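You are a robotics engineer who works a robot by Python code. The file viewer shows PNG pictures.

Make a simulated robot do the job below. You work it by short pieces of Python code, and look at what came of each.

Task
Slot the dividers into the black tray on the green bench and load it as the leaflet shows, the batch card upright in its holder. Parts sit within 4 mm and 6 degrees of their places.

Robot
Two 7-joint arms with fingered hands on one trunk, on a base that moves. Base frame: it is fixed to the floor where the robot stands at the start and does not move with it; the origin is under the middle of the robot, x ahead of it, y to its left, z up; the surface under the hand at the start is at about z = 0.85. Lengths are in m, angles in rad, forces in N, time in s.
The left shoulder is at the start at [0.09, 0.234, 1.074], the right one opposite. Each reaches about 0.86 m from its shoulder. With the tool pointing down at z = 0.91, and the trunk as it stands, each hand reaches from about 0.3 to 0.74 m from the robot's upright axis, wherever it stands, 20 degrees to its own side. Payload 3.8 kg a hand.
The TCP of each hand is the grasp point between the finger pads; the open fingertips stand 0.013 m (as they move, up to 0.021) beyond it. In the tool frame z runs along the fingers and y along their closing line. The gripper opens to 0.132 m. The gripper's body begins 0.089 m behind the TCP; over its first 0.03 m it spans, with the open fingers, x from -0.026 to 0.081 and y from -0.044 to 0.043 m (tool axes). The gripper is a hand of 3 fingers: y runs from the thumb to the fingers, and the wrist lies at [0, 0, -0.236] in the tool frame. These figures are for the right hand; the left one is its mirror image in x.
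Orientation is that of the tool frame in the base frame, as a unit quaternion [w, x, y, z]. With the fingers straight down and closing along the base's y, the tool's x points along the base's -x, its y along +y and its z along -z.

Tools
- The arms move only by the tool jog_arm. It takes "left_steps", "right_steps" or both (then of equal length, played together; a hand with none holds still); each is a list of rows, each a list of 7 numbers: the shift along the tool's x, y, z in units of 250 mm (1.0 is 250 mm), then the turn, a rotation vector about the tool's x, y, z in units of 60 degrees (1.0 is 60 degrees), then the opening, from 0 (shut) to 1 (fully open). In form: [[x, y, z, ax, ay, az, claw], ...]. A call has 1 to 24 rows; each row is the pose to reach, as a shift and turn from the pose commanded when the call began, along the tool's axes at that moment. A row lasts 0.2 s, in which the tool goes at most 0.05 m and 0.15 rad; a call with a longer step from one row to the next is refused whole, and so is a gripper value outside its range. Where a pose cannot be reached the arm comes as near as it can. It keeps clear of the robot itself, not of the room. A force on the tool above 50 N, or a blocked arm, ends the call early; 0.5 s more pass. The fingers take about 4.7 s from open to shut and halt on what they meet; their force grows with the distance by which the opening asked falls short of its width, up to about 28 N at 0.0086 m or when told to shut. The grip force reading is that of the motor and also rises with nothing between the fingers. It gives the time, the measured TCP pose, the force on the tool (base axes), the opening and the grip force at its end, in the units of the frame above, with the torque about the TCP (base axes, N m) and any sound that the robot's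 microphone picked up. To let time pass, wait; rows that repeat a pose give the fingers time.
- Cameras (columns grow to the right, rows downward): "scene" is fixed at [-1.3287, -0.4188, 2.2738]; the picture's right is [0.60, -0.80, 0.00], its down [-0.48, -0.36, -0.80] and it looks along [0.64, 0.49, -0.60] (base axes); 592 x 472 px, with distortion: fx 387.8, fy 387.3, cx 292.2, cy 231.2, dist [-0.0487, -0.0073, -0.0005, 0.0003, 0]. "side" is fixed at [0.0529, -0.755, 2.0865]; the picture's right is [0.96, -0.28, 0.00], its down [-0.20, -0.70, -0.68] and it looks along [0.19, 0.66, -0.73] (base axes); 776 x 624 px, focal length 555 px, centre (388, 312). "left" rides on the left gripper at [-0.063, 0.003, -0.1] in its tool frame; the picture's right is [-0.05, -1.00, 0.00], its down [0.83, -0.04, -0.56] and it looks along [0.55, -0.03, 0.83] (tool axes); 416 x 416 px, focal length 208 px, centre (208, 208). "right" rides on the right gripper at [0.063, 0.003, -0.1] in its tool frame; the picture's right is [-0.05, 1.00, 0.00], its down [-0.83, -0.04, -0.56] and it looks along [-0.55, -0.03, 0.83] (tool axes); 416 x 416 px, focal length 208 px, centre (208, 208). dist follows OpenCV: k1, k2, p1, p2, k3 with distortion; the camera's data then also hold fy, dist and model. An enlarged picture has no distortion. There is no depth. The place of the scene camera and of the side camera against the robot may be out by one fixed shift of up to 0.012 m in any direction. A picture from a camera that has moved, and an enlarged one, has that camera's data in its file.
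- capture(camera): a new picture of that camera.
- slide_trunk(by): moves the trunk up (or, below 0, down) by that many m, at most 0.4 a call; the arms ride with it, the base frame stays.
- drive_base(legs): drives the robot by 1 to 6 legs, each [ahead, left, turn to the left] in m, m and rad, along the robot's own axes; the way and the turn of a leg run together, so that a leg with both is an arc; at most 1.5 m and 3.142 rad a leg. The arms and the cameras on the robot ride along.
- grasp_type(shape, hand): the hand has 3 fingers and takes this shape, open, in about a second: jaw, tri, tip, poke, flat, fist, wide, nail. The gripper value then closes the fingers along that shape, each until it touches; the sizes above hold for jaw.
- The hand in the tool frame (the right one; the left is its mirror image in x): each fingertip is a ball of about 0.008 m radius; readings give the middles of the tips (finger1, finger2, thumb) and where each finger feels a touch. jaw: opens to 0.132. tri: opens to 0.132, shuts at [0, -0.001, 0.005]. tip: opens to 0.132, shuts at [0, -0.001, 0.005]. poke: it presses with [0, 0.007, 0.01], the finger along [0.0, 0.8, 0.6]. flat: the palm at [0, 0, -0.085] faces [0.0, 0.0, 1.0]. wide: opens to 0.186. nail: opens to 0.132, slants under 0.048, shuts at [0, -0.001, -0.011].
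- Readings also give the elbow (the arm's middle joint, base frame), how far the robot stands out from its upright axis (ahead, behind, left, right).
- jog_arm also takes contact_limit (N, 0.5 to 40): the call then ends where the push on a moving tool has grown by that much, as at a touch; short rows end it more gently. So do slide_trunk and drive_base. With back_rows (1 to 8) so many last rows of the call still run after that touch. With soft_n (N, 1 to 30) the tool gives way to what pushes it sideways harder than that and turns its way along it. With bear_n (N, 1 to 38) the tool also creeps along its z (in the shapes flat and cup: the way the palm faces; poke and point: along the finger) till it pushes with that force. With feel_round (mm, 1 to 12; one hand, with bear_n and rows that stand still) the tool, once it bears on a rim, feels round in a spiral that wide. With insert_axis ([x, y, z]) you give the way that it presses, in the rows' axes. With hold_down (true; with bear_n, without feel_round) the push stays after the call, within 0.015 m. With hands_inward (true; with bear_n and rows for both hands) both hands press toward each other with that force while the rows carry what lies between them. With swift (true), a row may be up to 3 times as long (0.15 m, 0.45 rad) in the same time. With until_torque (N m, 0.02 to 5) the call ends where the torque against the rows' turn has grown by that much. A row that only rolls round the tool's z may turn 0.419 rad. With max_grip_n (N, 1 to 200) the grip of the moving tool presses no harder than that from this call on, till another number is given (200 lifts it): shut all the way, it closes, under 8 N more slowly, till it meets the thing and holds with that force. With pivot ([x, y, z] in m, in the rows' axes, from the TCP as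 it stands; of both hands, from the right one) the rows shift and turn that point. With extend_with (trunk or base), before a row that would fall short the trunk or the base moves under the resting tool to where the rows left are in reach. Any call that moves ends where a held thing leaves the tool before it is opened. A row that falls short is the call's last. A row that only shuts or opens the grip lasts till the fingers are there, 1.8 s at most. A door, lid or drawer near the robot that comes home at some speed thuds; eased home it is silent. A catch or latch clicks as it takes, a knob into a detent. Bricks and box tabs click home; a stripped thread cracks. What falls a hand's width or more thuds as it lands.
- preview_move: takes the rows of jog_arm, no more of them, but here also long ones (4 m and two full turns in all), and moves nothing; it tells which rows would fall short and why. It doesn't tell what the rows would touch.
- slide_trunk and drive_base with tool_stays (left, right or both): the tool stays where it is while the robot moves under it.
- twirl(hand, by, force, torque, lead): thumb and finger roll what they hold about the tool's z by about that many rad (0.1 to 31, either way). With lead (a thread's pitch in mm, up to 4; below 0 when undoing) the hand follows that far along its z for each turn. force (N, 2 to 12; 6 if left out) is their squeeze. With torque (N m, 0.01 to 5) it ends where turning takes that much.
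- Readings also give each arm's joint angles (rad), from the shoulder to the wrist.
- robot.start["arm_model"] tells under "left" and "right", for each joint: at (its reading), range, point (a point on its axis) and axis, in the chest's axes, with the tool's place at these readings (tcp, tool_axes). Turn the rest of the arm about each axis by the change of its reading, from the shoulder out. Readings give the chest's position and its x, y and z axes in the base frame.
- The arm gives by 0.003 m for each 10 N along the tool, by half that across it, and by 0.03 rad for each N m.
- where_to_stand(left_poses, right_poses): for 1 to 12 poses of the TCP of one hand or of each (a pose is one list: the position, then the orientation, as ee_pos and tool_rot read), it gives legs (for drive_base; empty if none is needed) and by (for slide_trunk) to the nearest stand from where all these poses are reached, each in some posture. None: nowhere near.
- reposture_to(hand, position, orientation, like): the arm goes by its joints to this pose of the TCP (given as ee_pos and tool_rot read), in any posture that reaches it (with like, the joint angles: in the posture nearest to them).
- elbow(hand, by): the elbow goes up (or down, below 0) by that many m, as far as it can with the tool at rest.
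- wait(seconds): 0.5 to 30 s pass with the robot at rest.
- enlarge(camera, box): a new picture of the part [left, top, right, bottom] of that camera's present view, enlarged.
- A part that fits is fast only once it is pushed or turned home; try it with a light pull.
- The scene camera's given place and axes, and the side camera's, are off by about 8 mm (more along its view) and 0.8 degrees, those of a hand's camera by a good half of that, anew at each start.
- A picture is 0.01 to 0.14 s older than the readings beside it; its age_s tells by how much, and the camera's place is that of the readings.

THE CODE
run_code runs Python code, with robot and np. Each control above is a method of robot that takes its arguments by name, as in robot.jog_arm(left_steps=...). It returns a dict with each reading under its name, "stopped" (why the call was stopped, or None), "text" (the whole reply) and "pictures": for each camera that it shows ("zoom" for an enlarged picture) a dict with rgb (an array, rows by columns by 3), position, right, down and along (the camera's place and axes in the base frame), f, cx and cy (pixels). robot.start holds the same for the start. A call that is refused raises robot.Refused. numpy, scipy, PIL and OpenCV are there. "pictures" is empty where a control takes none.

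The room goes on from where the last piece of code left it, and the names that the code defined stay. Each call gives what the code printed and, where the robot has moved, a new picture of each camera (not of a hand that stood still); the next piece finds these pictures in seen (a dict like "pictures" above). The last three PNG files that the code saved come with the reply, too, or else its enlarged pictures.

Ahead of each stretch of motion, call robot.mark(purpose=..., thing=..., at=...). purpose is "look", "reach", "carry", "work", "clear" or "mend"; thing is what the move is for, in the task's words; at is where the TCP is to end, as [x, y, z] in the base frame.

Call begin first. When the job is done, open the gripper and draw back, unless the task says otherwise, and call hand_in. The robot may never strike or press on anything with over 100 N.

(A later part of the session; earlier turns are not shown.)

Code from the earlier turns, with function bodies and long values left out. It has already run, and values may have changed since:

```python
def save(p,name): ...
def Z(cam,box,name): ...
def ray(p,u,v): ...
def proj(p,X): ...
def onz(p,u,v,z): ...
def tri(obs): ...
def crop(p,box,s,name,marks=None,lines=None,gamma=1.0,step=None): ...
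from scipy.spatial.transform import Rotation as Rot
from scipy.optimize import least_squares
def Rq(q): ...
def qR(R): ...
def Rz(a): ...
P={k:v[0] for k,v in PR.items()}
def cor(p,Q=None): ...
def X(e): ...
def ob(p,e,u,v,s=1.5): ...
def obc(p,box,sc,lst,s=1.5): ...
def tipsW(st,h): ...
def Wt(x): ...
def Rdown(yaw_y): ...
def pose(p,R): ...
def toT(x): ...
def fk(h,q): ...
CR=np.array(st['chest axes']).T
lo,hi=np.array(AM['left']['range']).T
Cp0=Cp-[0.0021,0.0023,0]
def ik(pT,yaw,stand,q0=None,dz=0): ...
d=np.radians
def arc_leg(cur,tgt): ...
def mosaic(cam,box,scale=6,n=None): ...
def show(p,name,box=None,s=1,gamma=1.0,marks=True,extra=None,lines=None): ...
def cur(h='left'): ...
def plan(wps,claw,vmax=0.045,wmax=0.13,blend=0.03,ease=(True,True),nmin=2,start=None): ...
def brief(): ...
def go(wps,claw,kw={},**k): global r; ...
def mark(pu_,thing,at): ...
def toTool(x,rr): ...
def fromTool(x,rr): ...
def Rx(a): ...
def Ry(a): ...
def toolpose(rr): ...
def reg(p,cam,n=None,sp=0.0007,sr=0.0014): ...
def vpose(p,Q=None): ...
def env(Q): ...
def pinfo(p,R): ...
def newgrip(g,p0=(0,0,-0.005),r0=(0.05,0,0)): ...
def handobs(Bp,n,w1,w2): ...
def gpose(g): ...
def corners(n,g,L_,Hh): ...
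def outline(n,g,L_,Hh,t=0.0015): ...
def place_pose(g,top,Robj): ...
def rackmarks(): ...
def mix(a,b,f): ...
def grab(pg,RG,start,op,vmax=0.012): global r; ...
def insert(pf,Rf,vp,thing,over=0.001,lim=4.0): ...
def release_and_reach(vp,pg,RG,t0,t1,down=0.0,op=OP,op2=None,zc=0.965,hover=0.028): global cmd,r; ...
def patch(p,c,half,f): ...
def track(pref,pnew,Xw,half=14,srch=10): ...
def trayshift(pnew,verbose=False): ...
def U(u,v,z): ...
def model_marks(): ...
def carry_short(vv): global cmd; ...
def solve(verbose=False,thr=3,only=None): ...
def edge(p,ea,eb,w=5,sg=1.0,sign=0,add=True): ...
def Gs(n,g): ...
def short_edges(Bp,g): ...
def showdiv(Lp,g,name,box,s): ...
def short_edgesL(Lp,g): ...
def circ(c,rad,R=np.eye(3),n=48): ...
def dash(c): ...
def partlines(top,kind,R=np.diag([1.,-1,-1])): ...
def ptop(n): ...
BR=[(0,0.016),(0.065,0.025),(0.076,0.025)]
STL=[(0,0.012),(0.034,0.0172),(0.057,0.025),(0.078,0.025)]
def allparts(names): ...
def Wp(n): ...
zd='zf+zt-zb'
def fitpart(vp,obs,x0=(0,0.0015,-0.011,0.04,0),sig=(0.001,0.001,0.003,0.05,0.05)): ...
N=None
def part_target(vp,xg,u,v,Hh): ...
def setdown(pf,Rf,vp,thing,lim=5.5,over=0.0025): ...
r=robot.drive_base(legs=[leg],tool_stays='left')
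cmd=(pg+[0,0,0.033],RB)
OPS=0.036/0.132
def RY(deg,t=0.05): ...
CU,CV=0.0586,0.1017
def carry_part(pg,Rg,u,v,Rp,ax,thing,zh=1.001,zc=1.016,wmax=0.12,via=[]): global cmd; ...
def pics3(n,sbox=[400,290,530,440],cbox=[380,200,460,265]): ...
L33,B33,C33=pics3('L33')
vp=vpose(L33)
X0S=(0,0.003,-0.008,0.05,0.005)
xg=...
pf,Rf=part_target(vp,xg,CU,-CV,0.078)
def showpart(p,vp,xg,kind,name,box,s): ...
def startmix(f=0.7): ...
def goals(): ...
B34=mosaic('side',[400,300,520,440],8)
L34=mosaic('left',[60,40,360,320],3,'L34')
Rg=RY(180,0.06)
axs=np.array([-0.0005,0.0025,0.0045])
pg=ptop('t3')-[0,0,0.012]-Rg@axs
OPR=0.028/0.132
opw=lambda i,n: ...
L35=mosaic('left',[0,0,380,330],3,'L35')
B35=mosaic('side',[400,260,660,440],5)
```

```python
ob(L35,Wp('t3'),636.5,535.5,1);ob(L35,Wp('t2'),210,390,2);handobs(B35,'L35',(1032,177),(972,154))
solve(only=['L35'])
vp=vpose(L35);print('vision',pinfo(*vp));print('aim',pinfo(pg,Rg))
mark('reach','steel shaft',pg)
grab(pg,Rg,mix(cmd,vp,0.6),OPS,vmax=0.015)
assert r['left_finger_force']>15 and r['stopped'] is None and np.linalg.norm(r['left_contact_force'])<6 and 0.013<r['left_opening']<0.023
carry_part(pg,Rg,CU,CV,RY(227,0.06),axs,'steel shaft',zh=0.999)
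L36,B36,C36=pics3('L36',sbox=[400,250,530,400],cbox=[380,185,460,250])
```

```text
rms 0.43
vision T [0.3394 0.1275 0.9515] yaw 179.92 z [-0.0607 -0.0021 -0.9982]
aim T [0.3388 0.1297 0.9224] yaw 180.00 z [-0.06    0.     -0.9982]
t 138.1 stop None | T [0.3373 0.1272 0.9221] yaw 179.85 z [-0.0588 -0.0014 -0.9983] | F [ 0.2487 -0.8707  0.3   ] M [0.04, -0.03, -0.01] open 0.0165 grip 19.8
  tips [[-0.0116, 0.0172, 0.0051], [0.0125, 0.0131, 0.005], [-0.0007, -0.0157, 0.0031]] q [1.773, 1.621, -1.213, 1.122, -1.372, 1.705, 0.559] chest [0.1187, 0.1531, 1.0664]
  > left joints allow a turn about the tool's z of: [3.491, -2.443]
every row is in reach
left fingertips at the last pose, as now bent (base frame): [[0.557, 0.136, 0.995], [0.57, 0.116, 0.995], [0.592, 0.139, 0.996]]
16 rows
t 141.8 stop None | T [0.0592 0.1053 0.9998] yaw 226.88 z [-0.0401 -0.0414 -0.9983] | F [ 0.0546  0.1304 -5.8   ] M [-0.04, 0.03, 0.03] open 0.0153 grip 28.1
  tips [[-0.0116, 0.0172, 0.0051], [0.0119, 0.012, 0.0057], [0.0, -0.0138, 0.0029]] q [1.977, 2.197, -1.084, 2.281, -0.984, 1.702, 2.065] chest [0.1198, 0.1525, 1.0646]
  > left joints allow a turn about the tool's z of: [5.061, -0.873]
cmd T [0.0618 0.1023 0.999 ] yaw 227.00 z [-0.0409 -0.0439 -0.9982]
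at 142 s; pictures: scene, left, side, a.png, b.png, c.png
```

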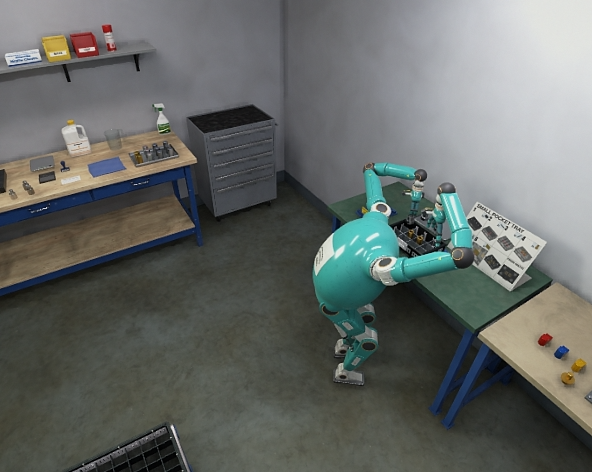

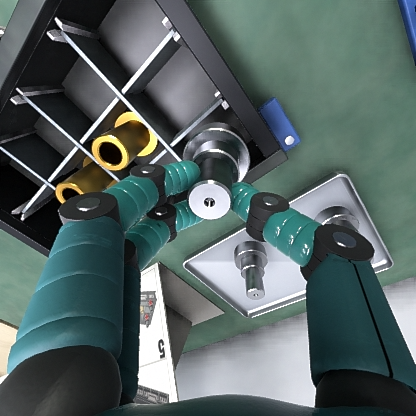

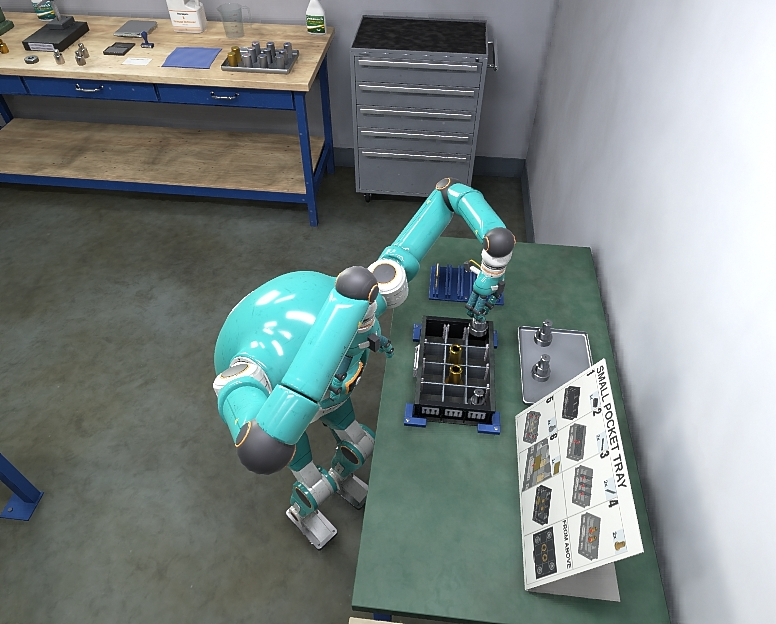

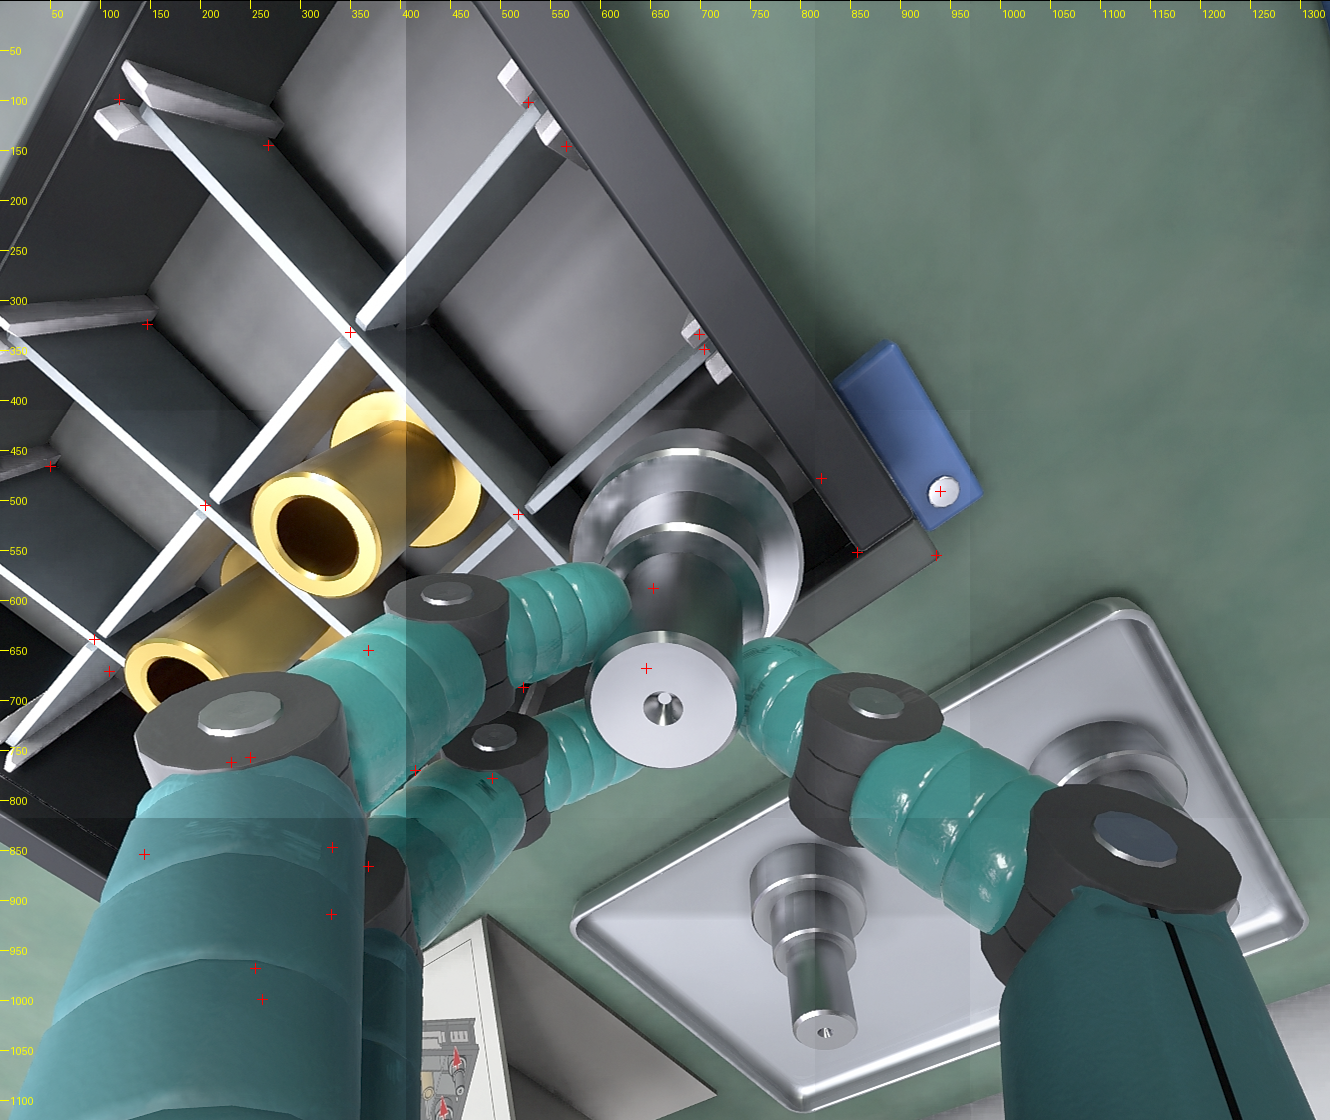

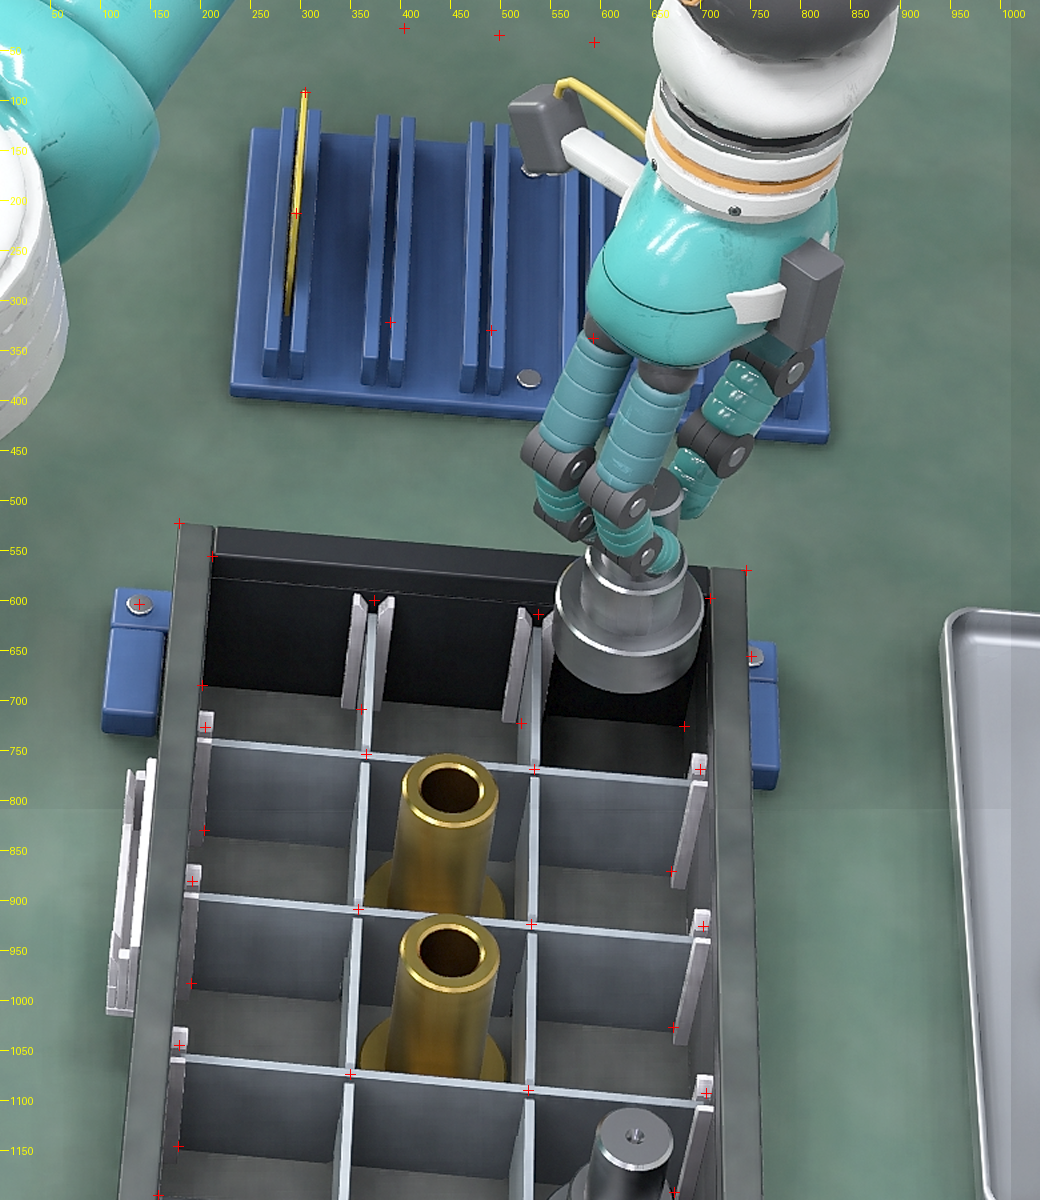

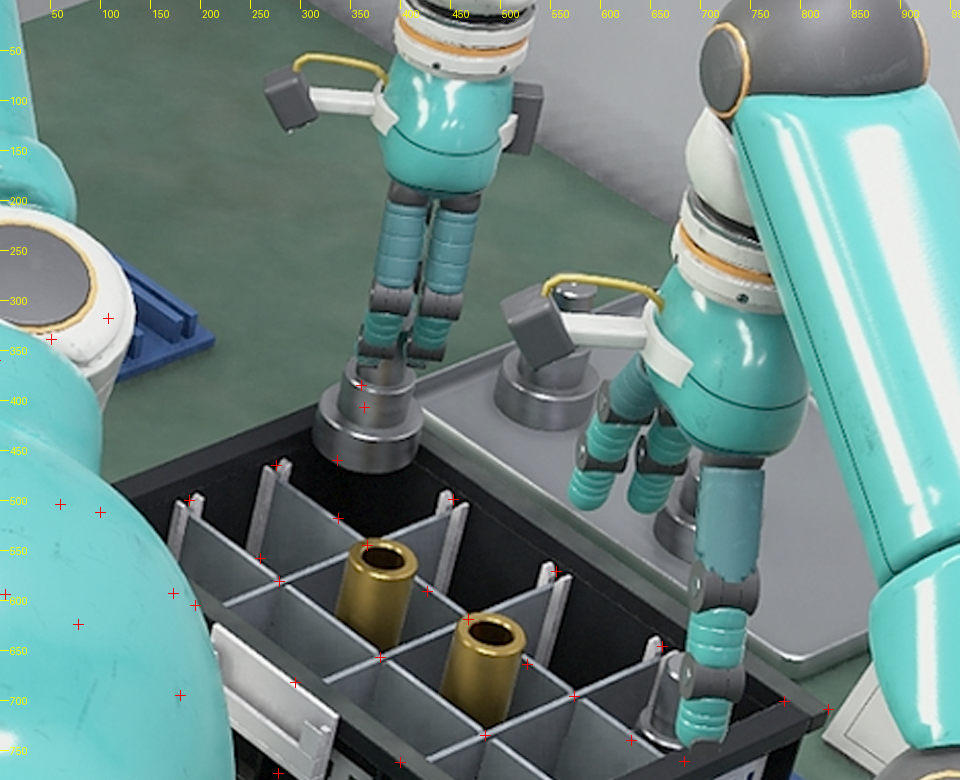

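```python
obc(L36,(0,0),1,[('T(su,sv,zs)',943,491.5),(U('Bw','A','zr'),938,556),(U('bi','ai','zr'),859,553),(U('-pu','pv',zd),353,333),(U('-pu',0,zd),207,507),(U('pu','pv',zd),521,517),(U('-bi+rd/2','pv','zrib'),121,99),(U('-pu','ai-rd/2','zrib'),532,101),(Wp('t1'),824,1032)])
ob(B36,'H("L36",w2x,w2y,w2z)',735,211.5)
solve(only=['L36'])
vp=vpose(L36);print(pinfo(*vp))
xg=fitpart(vp,[(L36,0,1e-5,(663,708,N,N)),(L36,0.001,0.012,(584,631,742,N)),(L36,0.057,0.025,(570,448,804,N)),(L36,0.076,0.025,(N,428,N,N)),(B36,0.001,0.012,(N,466,684,N)),(B36,0.057,0.025,(N,N,704,N)),(B36,0.076,0.025,(552,N,N,693)),(C36,0.076,0.025,(312,N,N,473)),(C36,0.057,0.025,(N,N,424,N))],x0=X0S,sig=(0.002,0.002,0.003,0.05,0.05))
pf,Rf=part_target(vp,xg,CU,CV,0.0775)
showpart(B36,vp,xg,STL,'a.png',(500,430,760,730),3)
```

```text
rms 0.57
T [0.0601 0.1048 1.0001] yaw 226.82 z [-0.0428 -0.0414 -0.9982]
res [-0.8 -0.6 -0.   0.4  0.5  0.1 -0.3 -0.7  0.1 -0.6  1.   0.8  0.3  0.4 -0.3 -0.2 -0.5 -1.   0.5  0.8  0.8 -0.1]
in hand [-0.002   0.0039 -0.0057  0.0889  0.0005]
top [0.0562 0.1036 1.0061] base [0.0576 0.1053 0.9291]
pocket [0.0596 0.1006 0.9298] final T [0.0634 0.1018 0.9238] yaw 226.81 z [-0.0611 -0.0643 -0.9961]
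at 142 s; pictures: a.png
```

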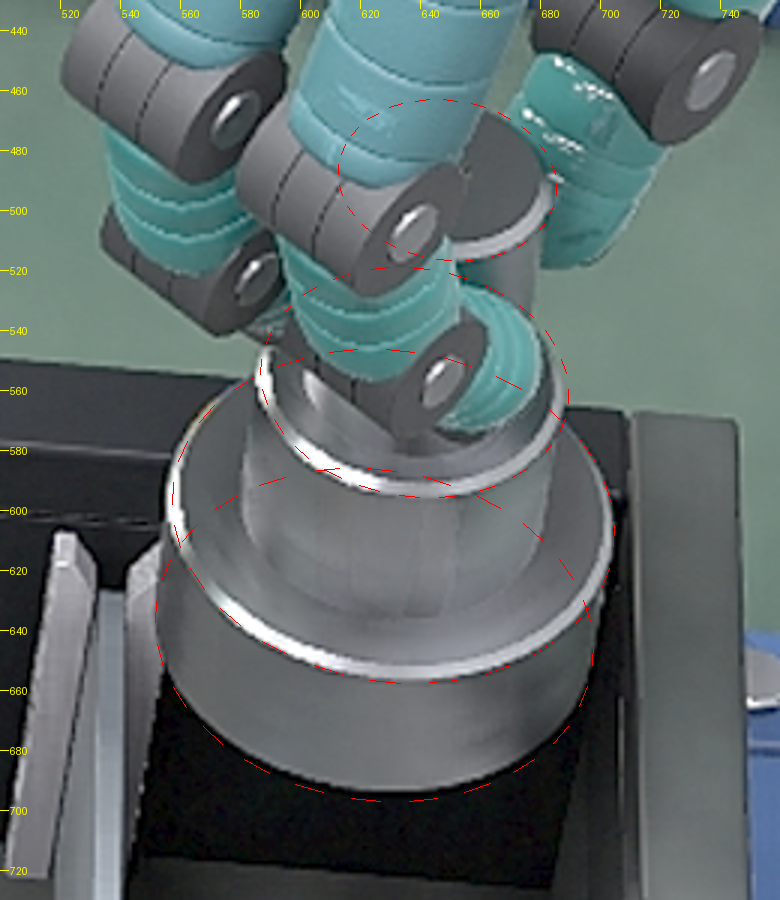

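```python
setdown(pf,Rf,startmix(0.6),'steel shaft',lim=8,over=0.003)
B37=mosaic('side',[400,290,520,430],8);show(B37,'b.png',gamma=0.7,marks=False,lines=goals())
L37=mosaic('left',[20,0,400,320],3.5,'L37');show(L37,'a.png',gamma=0.7,lines=goals())
```

```text
19 rows
t 145.8 stop None | T [0.0643 0.1    0.9224] yaw 226.7 z [-0.0528 -0.0654 -0.9965] | F [ 1.532  -1.1013  1.5   ] M [0.03, -0.03, 0.01] open 0.0158 grip 28.4
  tips [[-0.0116, 0.0172, 0.0051], [0.0118, 0.0116, 0.0044], [0.0, -0.0138, 0.0029]] q [1.895, 2.22, -1.304, 2.374, -1.148, 1.438, 2.019] chest [0.1199, 0.1525, 1.0665]
  > left joints allow a turn about the tool's z of: [5.061, -1.047]
at 146 s; pictures: scene, left, side, b.png, a.png
```

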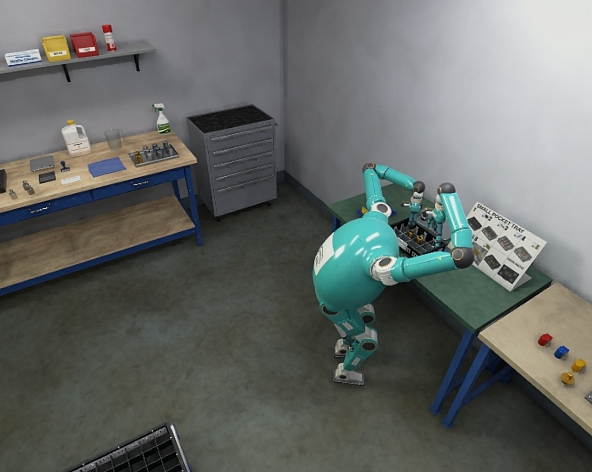

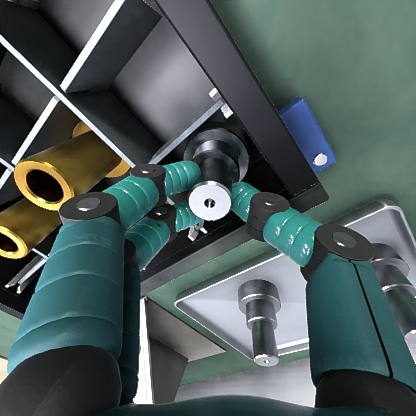

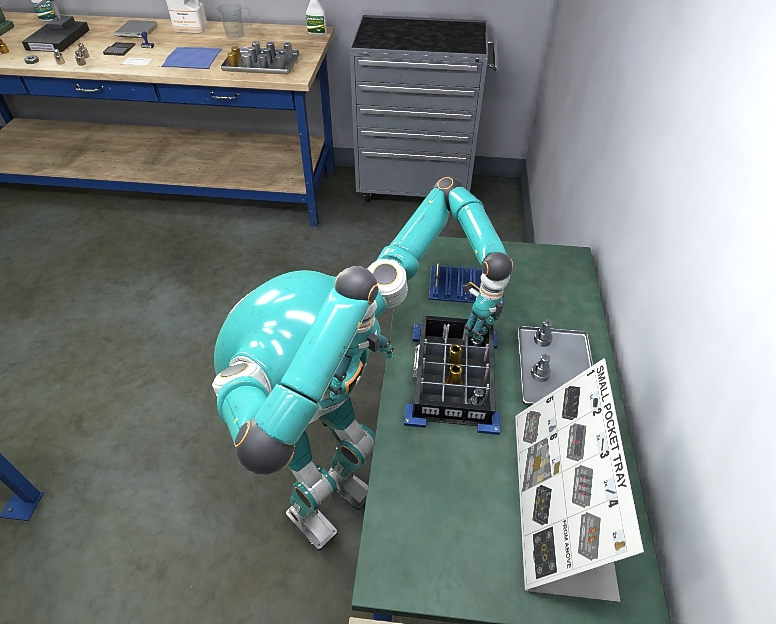

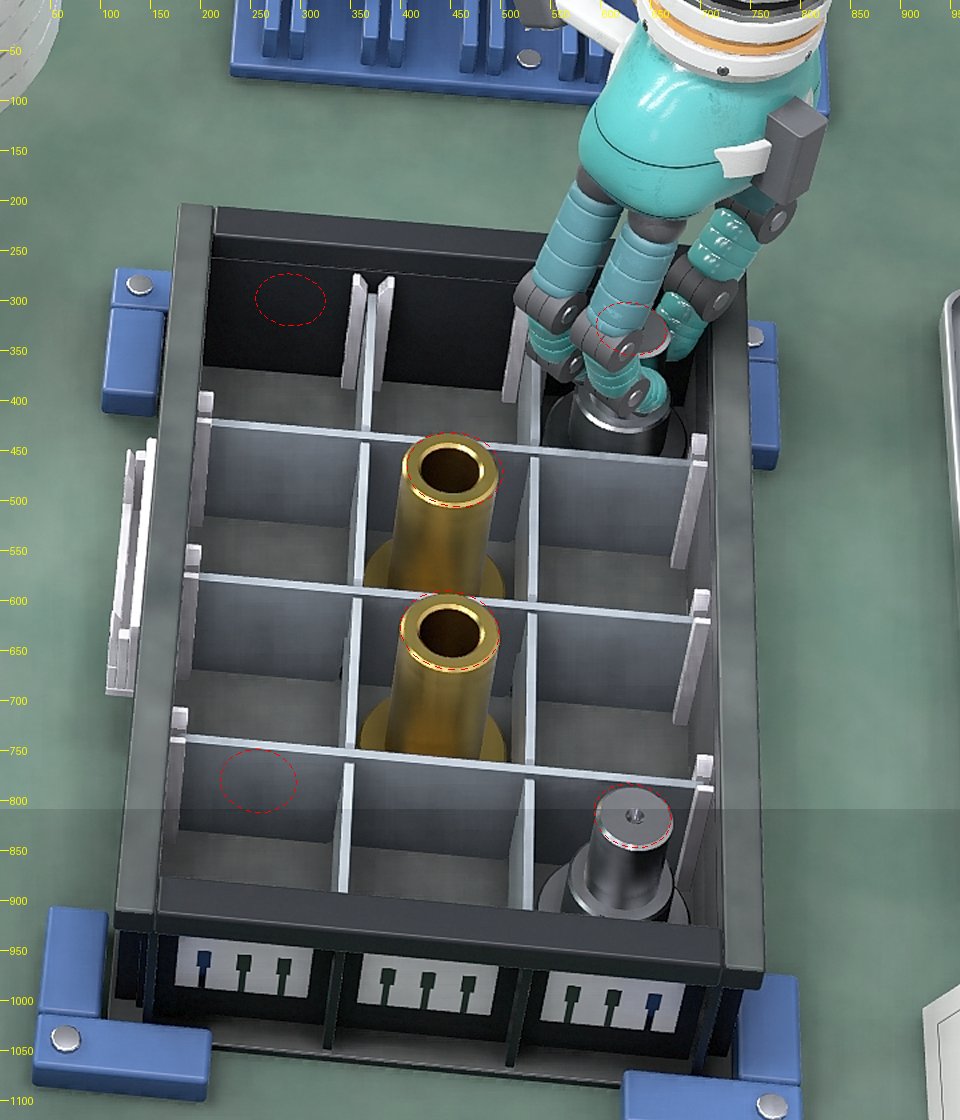

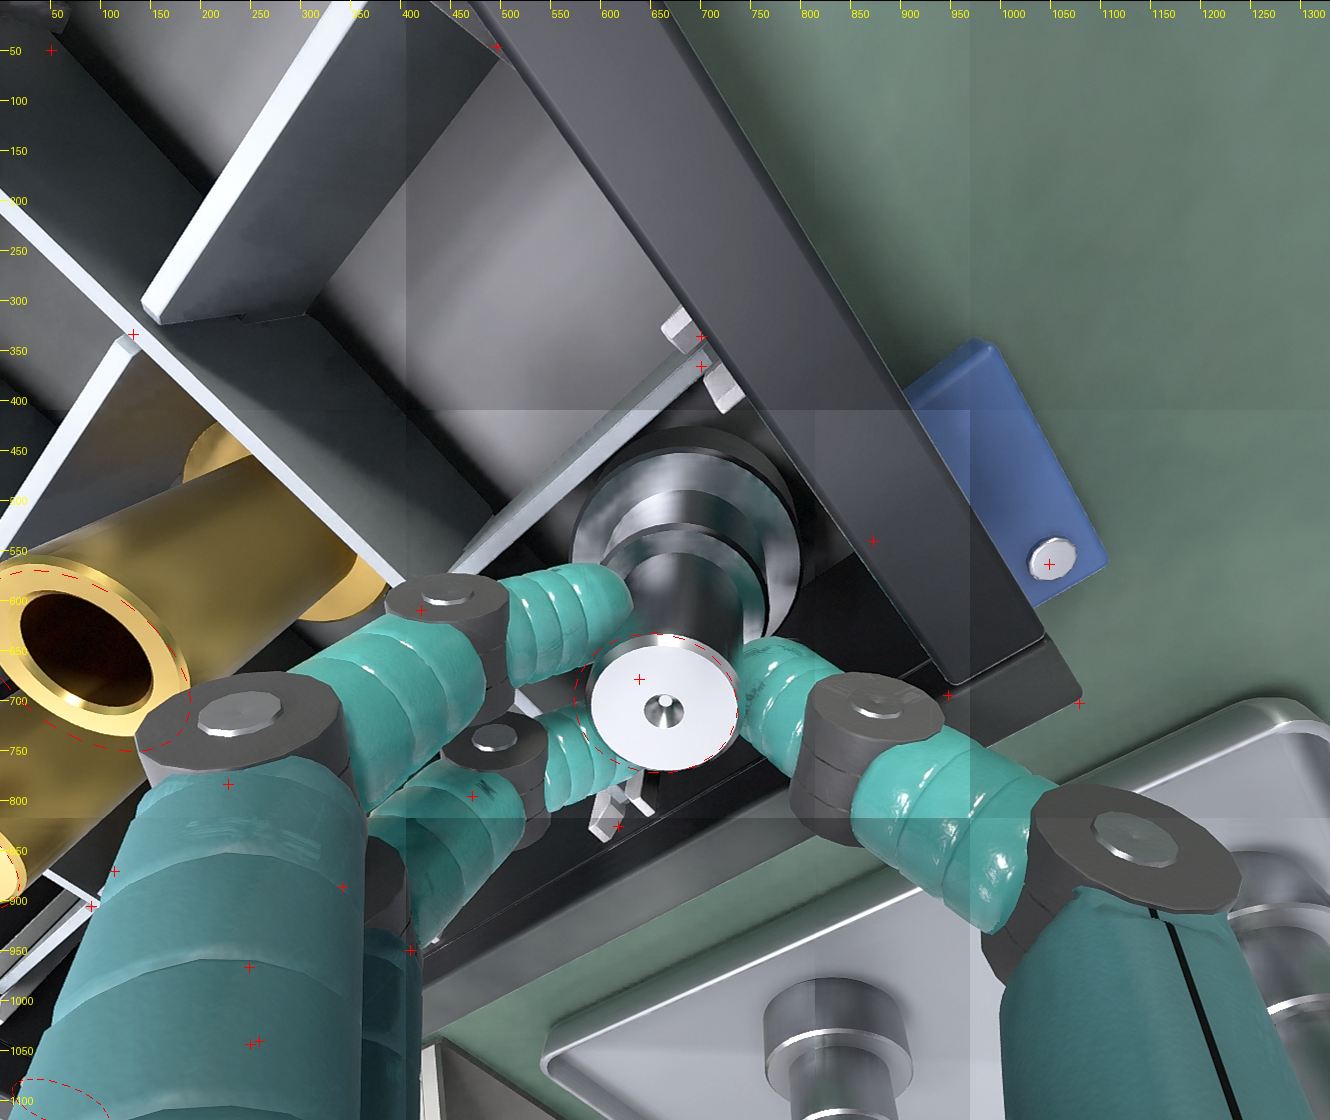

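```python
def ikR(pT,R,stand,q0):
    u,v,h=stand
    pr=Rz(-h)@(np.array(pT)-[u,v,0]);Rr=Rz(-h-P['th'])@R
    pc=CR.T@(pr-Cp0);Rc_=CR.T@Rr;mid=(lo+hi)/2;half=(hi-lo)/2
    def f(q):
        p,R,_=fk('left',q)
        return np.concatenate([(p-pc)*1000,Rot.from_matrix(R@Rc_.T).as_rotvec()*300,0.5*((q-mid)/half)**4])
    o=least_squares(f,np.clip(q0,lo+1e-3,hi-1e-3),bounds=(lo,hi),max_nfev=80);return o.x,np.linalg.norm(o.fun[:6])
q0=[1.9,1.7,-1.2,2.0,-1.2,1.6,-1.0]
SB=(-0.4077,-0.0265,d(-34.7))
for pT,R in [((0.235,0.028,0.92),RY(140,.07)),((-0.06,-0.105,0.92),RY(55,.07)),((-0.06,-0.105,1.015),RY(55,.07))]:
    q,e=ikR(pT,R,SB,q0);print('B',pT,np.round(q,2),round(e,2))
for stand in [(-0.478,-0.04,d(-13)),(-0.465,-0.04,d(-9))]:
    print(stand)
    for pT,R in [((-0.06,-0.105,0.98),RY(55,.07)),((0.25,0.152,0.92),RY(10,.07)),((0.25,0.152,1.015),RY(10,.07)),((-0.06,0.103,1.015),RY(-45,.07)),((-0.06,0.103,0.92),RY(-45,.07)),((-0.065,0.36,0.905),RY(0,.11)),((-0.065,0.36,0.98),RY(0,.11)),((-0.105,0,0.92),RY(0,.11)),((-0.105,0,0.98),RY(0,.11))]:
        q,e=ikR(pT,R,stand,q0);print(pT,np.round(q,2),round(e,2))
```

```text
B (0.235, 0.028, 0.92) [ 2.13  1.64 -1.59  1.63 -1.28  1.59  0.34] 0.0
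B (-0.06, -0.105, 0.92) [ 2.29  1.21 -1.42  2.41 -1.22  1.49  0.09] 0.0
B (-0.06, -0.105, 1.015) [ 2.46  1.25 -1.31  2.27 -0.97  1.65 -0.  ] 0.0
(-0.478, -0.04, np.float64(-0.22689280275926285))
(-0.06, -0.105, 0.98) [ 2.45  0.88 -1.48  1.88 -1.15  1.56 -0.46] 0.0
(0.25, 0.152, 0.92) [ 2.13  1.12 -1.59  0.94 -1.33  1.52 -2.46] 0.0
(0.25, 0.152, 1.015) [ 2.28  1.05 -1.57  0.74 -1.34  1.72 -2.56] 0.0
(-0.06, 0.103, 1.015) [ 2.03  1.59 -0.93  2.24 -1.08  1.76 -2.48] 0.01
(-0.06, 0.103, 0.92) [ 1.63  1.57 -0.79  2.37 -1.32  1.63 -2.45] 0.01
(-0.065, 0.36, 0.905) [ 1.92  2.4  -1.5   2.25 -1.34  1.35 -2.64] 0.0
(-0.065, 0.36, 0.98) [ 2.01  2.38 -1.31  2.16 -1.21  1.6  -2.65] 0.0
(-0.105, 0, 0.92) [ 2.27  1.21 -1.4   2.41 -1.34  1.47 -1.23] 0.0
(-0.105, 0, 0.98) [ 2.38  1.24 -1.32  2.33 -1.16  1.56 -1.3 ] 0.0
(-0.465, -0.04, np.float64(-0.15707963267948966))
(-0.06, -0.105, 0.98) [ 2.46  0.79 -1.46  1.84 -1.14  1.55 -0.47] 0.0
(0.25, 0.152, 0.92) [ 2.15  1.02 -1.59  0.92 -1.33  1.52 -2.46] 0.0
(0.25, 0.152, 1.015) [ 2.3   0.96 -1.59  0.71 -1.31  1.71 -2.56] 0.01
(-0.06, 0.103, 1.015) [ 2.25  1.53 -1.17  2.23 -1.07  1.67 -2.5 ] 0.01
(-0.06, 0.103, 0.92) [ 1.71  1.46 -0.84  2.36 -1.33  1.65 -2.42] 0.02
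(-0.065, 0.36, 0.905) [ 1.89  2.32 -1.45  2.26 -1.33  1.34 -2.61] 0.0
(-0.065, 0.36, 0.98) [ 1.95  2.31 -1.24  2.17 -1.19  1.57 -2.63] 0.0
(-0.105, 0, 0.92) [ 2.29  1.12 -1.4   2.39 -1.34  1.45 -1.22] 0.0
(-0.105, 0, 0.98) [ 2.39  1.15 -1.31  2.31 -1.17  1.54 -1.29] 0.0
at 146 s; pictures: none, as the robot has not moved
```

```python
Rg=RY(140,0.07);axs=np.array([-0.001,0.003,0.0045]);pg=ptop('t1')-[0,0,0.0135]-Rg@axs
release_and_reach((pf+Rz(P['th'])@[0.0008,-0.0005,-0.001],Rf),pg,Rg,'steel shaft','steel shaft',op=OPR,op2=opw,zc=0.98,hover=0.032)
L38=mosaic('left',[0,0,380,330],3,'L38');show(L38,'a.png',gamma=0.7,lines=partlines(ptop('t1'),STL),extra=[ptop(n) for n in ['t1','t2']]);print(pinfo(*vpose(L38)))
B38=mosaic('side',[400,260,640,440],5.5);show(B38,'b.png',gamma=0.7,marks=False,lines=goals(),extra=[X('H("L38",w1x,w1y,w1z)')])
```

```text
t 147.7 stop None | T [0.0609 0.0994 0.9222] yaw 226.71 z [-0.0544 -0.0631 -0.9965] | F [-8.1095 -2.8908  2.5   ] M [0.03, -0.09, 0.06] open 0.0287 grip 0.1
  tips [[-0.0122, 0.0219, 0.0056], [0.0117, 0.0221, 0.0051], [-0.0005, -0.0204, 0.0028]] q [1.894, 2.218, -1.299, 2.379, -1.141, 1.442, 2.026] chest [0.1172, 0.1534, 1.0671]
  > left joints allow a turn about the tool's z of: [5.061, -1.047]
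15 rows
t 151.2 stop None | T [0.237  0.0234 0.951 ] yaw 140.08 z [-0.0502  0.045  -0.9977] | F [-0.311  -0.5597 -0.1   ] M [-0.01, 0.01, 0.01] open 0.0362 grip 0.1
  tips [[-0.0123, 0.0262, 0.0051], [0.0127, 0.0263, 0.0048], [0.0007, -0.0274, 0.0047]] q [1.901, 1.625, -1.206, 1.607, -1.323, 1.758, 0.377] chest [0.1181, 0.1522, 1.0667]
  > left joints allow a turn about the tool's z of: [3.316, -2.618]
cmd T [0.2373 0.0251 0.9528] yaw 140.00 z [-0.0536  0.045  -0.9976]
T [0.237  0.0241 0.9514] yaw 140.04 z [-0.0516  0.0429 -0.9977]
at 151 s; pictures: scene, left, side, a.png, b.png
```

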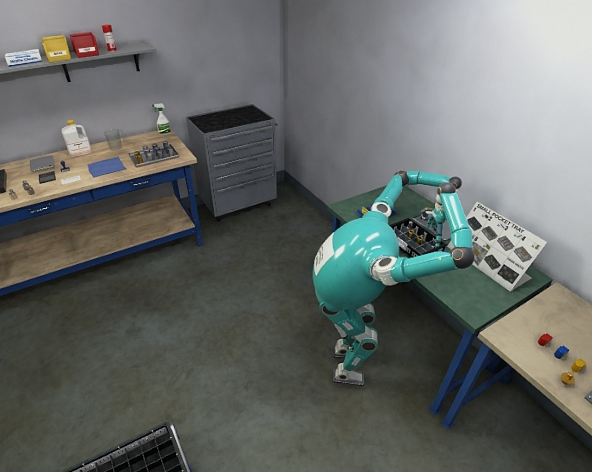

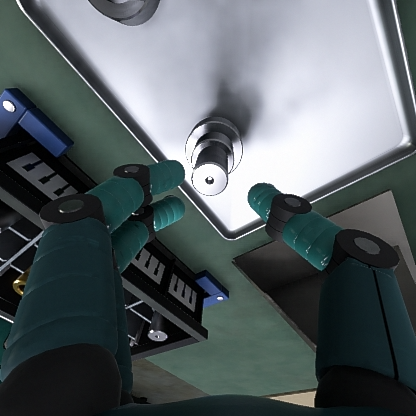

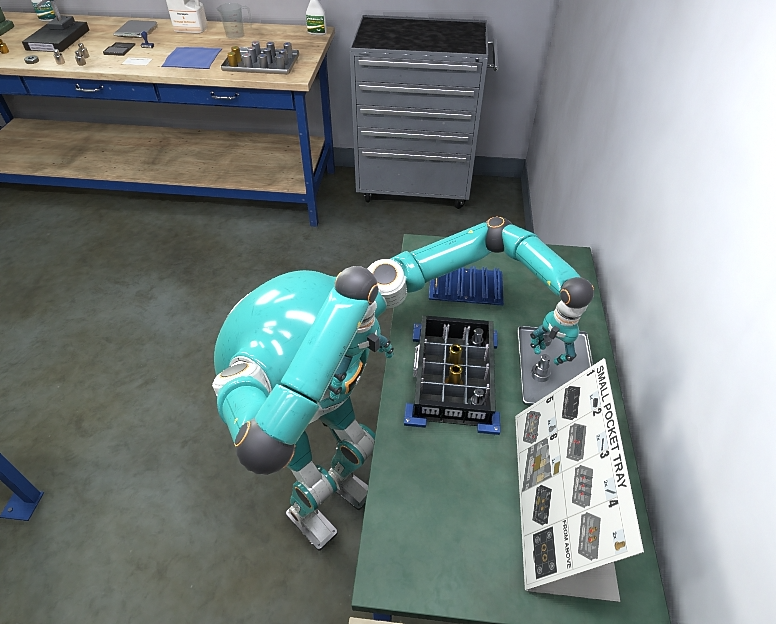

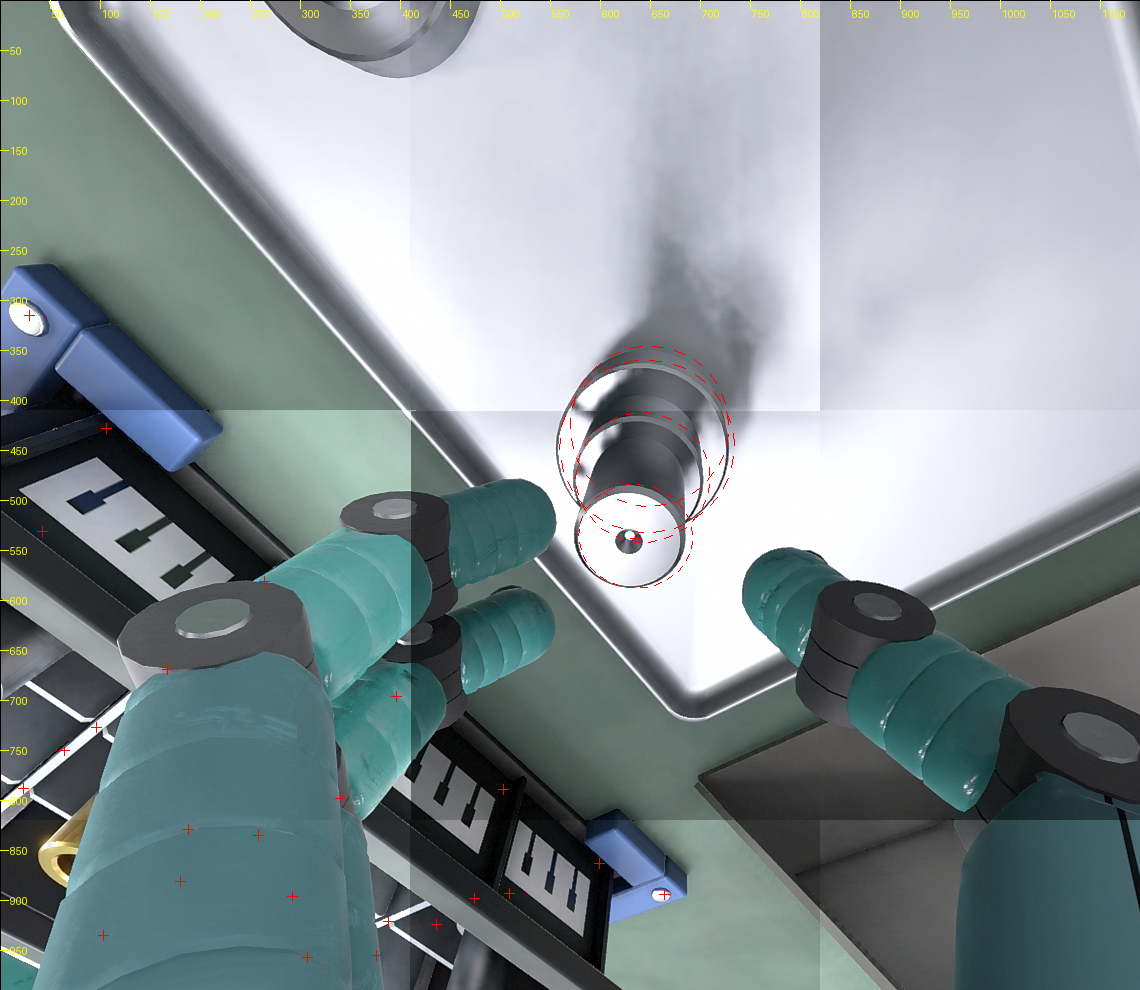

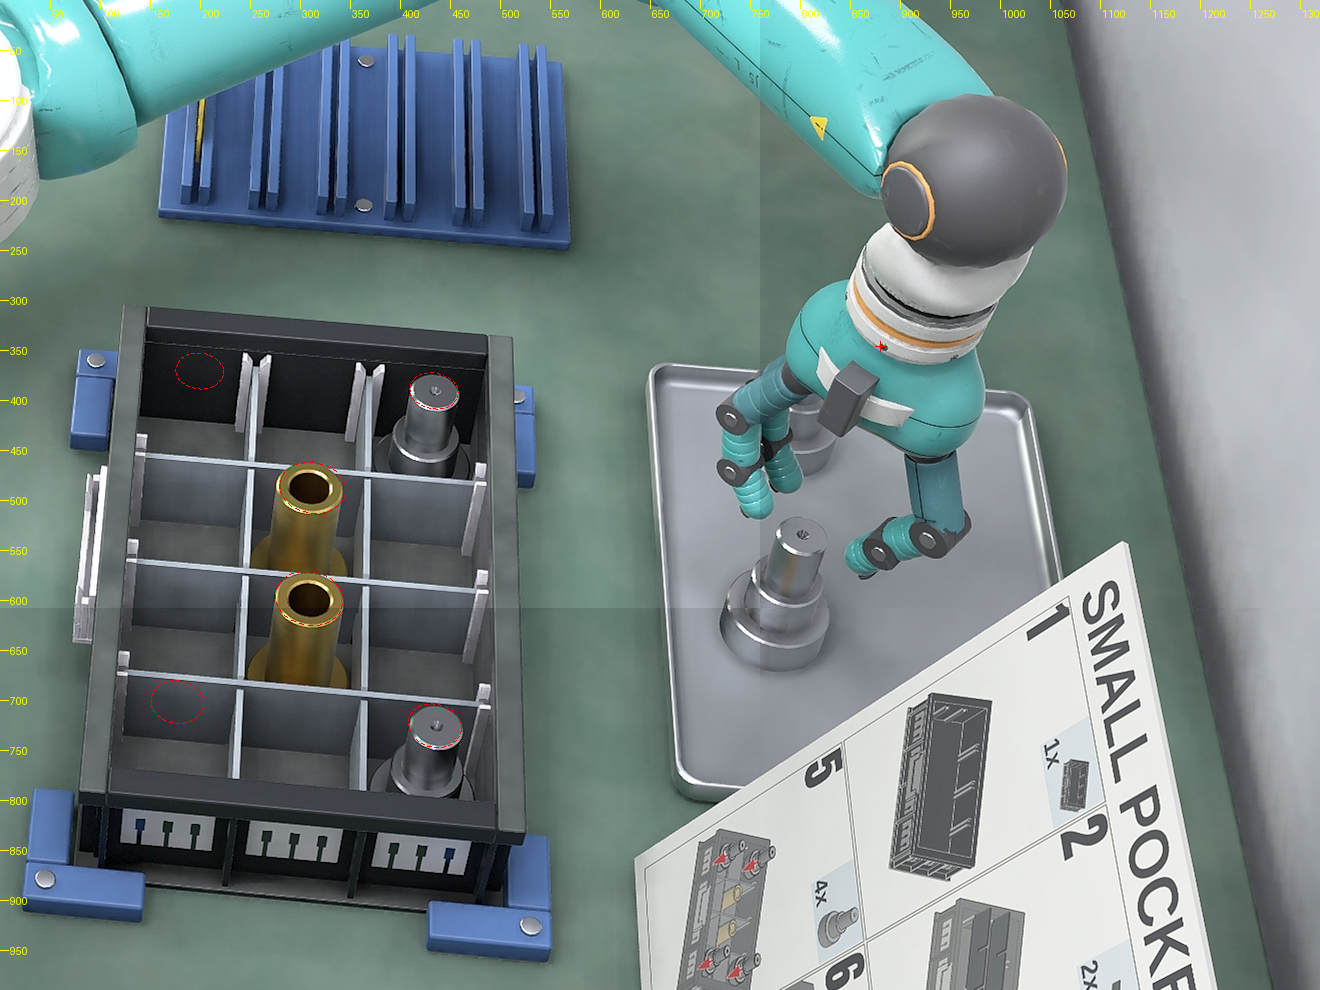

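```python
SH2=trayshift(B38)
ob(L38,Wp('t1'),629,541.5,1);ob(L38,'T(su,sv,zs)',27,317,2);ob(L38,'T(su,-sv,zs)',661,895,1.5);ob(B38,'H("L38",w1x,w1y,w1z)',883,348)
solve(only=['L38'])
vp=vpose(L38);print('vision',pinfo(*vp))
pg=ptop('t1')-[0,0,0.0135]-Rg@np.array([-0.0002,0.0025,0.0045]);print('aim',pinfo(pg,Rg))
mark('reach','steel shaft',pg)
grab(pg,Rg,mix(cmd,vp,0.9),OPS,vmax=0.015)
assert r['left_finger_force']>15 and r['stopped'] is None and np.linalg.norm(r['left_contact_force'])<6 and 0.013<r['left_opening']<0.023
carry_part(pg,Rg,-CU,-CV,RY(53,0.07),axs,'steel shaft',zh=0.999)
L39,B39,C39=pics3('L39',sbox=[390,290,520,440],cbox=[380,200,460,265])
```

```text
tray shift [ 0.001  -0.001   0.0001] n 7 res 0.3665883997327204
rms 0.49
vision T [0.2384 0.0238 0.9513] yaw 140.08 z [-0.0513  0.0432 -0.9978]
aim T [0.2375 0.026  0.9208] yaw 140.00 z [-0.0536  0.045  -0.9976]
t 153.9 stop None | T [0.2355 0.026  0.9195] yaw 140.19 z [-0.0503  0.0449 -0.9977] | F [ 0.4004 -1.2408  0.4   ] M [0.01, -0.01, 0.02] open 0.0162 grip 28.6
  tips [[-0.0116, 0.0151, 0.0052], [0.0123, 0.0152, 0.0056], [0.0001, -0.0152, 0.0034]] q [1.834, 1.639, -1.222, 1.649, -1.337, 1.676, 0.382] chest [0.1183, 0.152, 1.0667]
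  > left joints allow a turn about the tool's z of: [3.316, -2.618]
every row is in reach
left fingertips at the last pose, as now bent (base frame): [[0.405, -0.015, 0.994], [0.392, 0.005, 0.994], [0.373, -0.02, 0.994]]
18 rows
t 157.9 stop None | T [-0.0613 -0.1036  0.9967] yaw 52.9 z [ 0.0481  0.0602 -0.997 ] | F [ 0.2943  0.3367 -6.3   ] M [0.01, 0.03, -0.04] open 0.0161 grip 27.7
  tips [[-0.0116, 0.0151, 0.0052], [0.0123, 0.0152, 0.0056], [0.0001, -0.0152, 0.0034]] q [2.189, 1.176, -1.019, 2.314, -1.04, 1.78, 0.105] chest [0.1186, 0.1521, 1.067]
  > left joints allow a turn about the tool's z of: [3.142, -3.142]
cmd T [-0.0604 -0.1048  0.999 ] yaw 53.00 z [ 0.0421  0.0559 -0.9976]
at 158 s; pictures: scene, left, side, a.png, b.png, c.png
```

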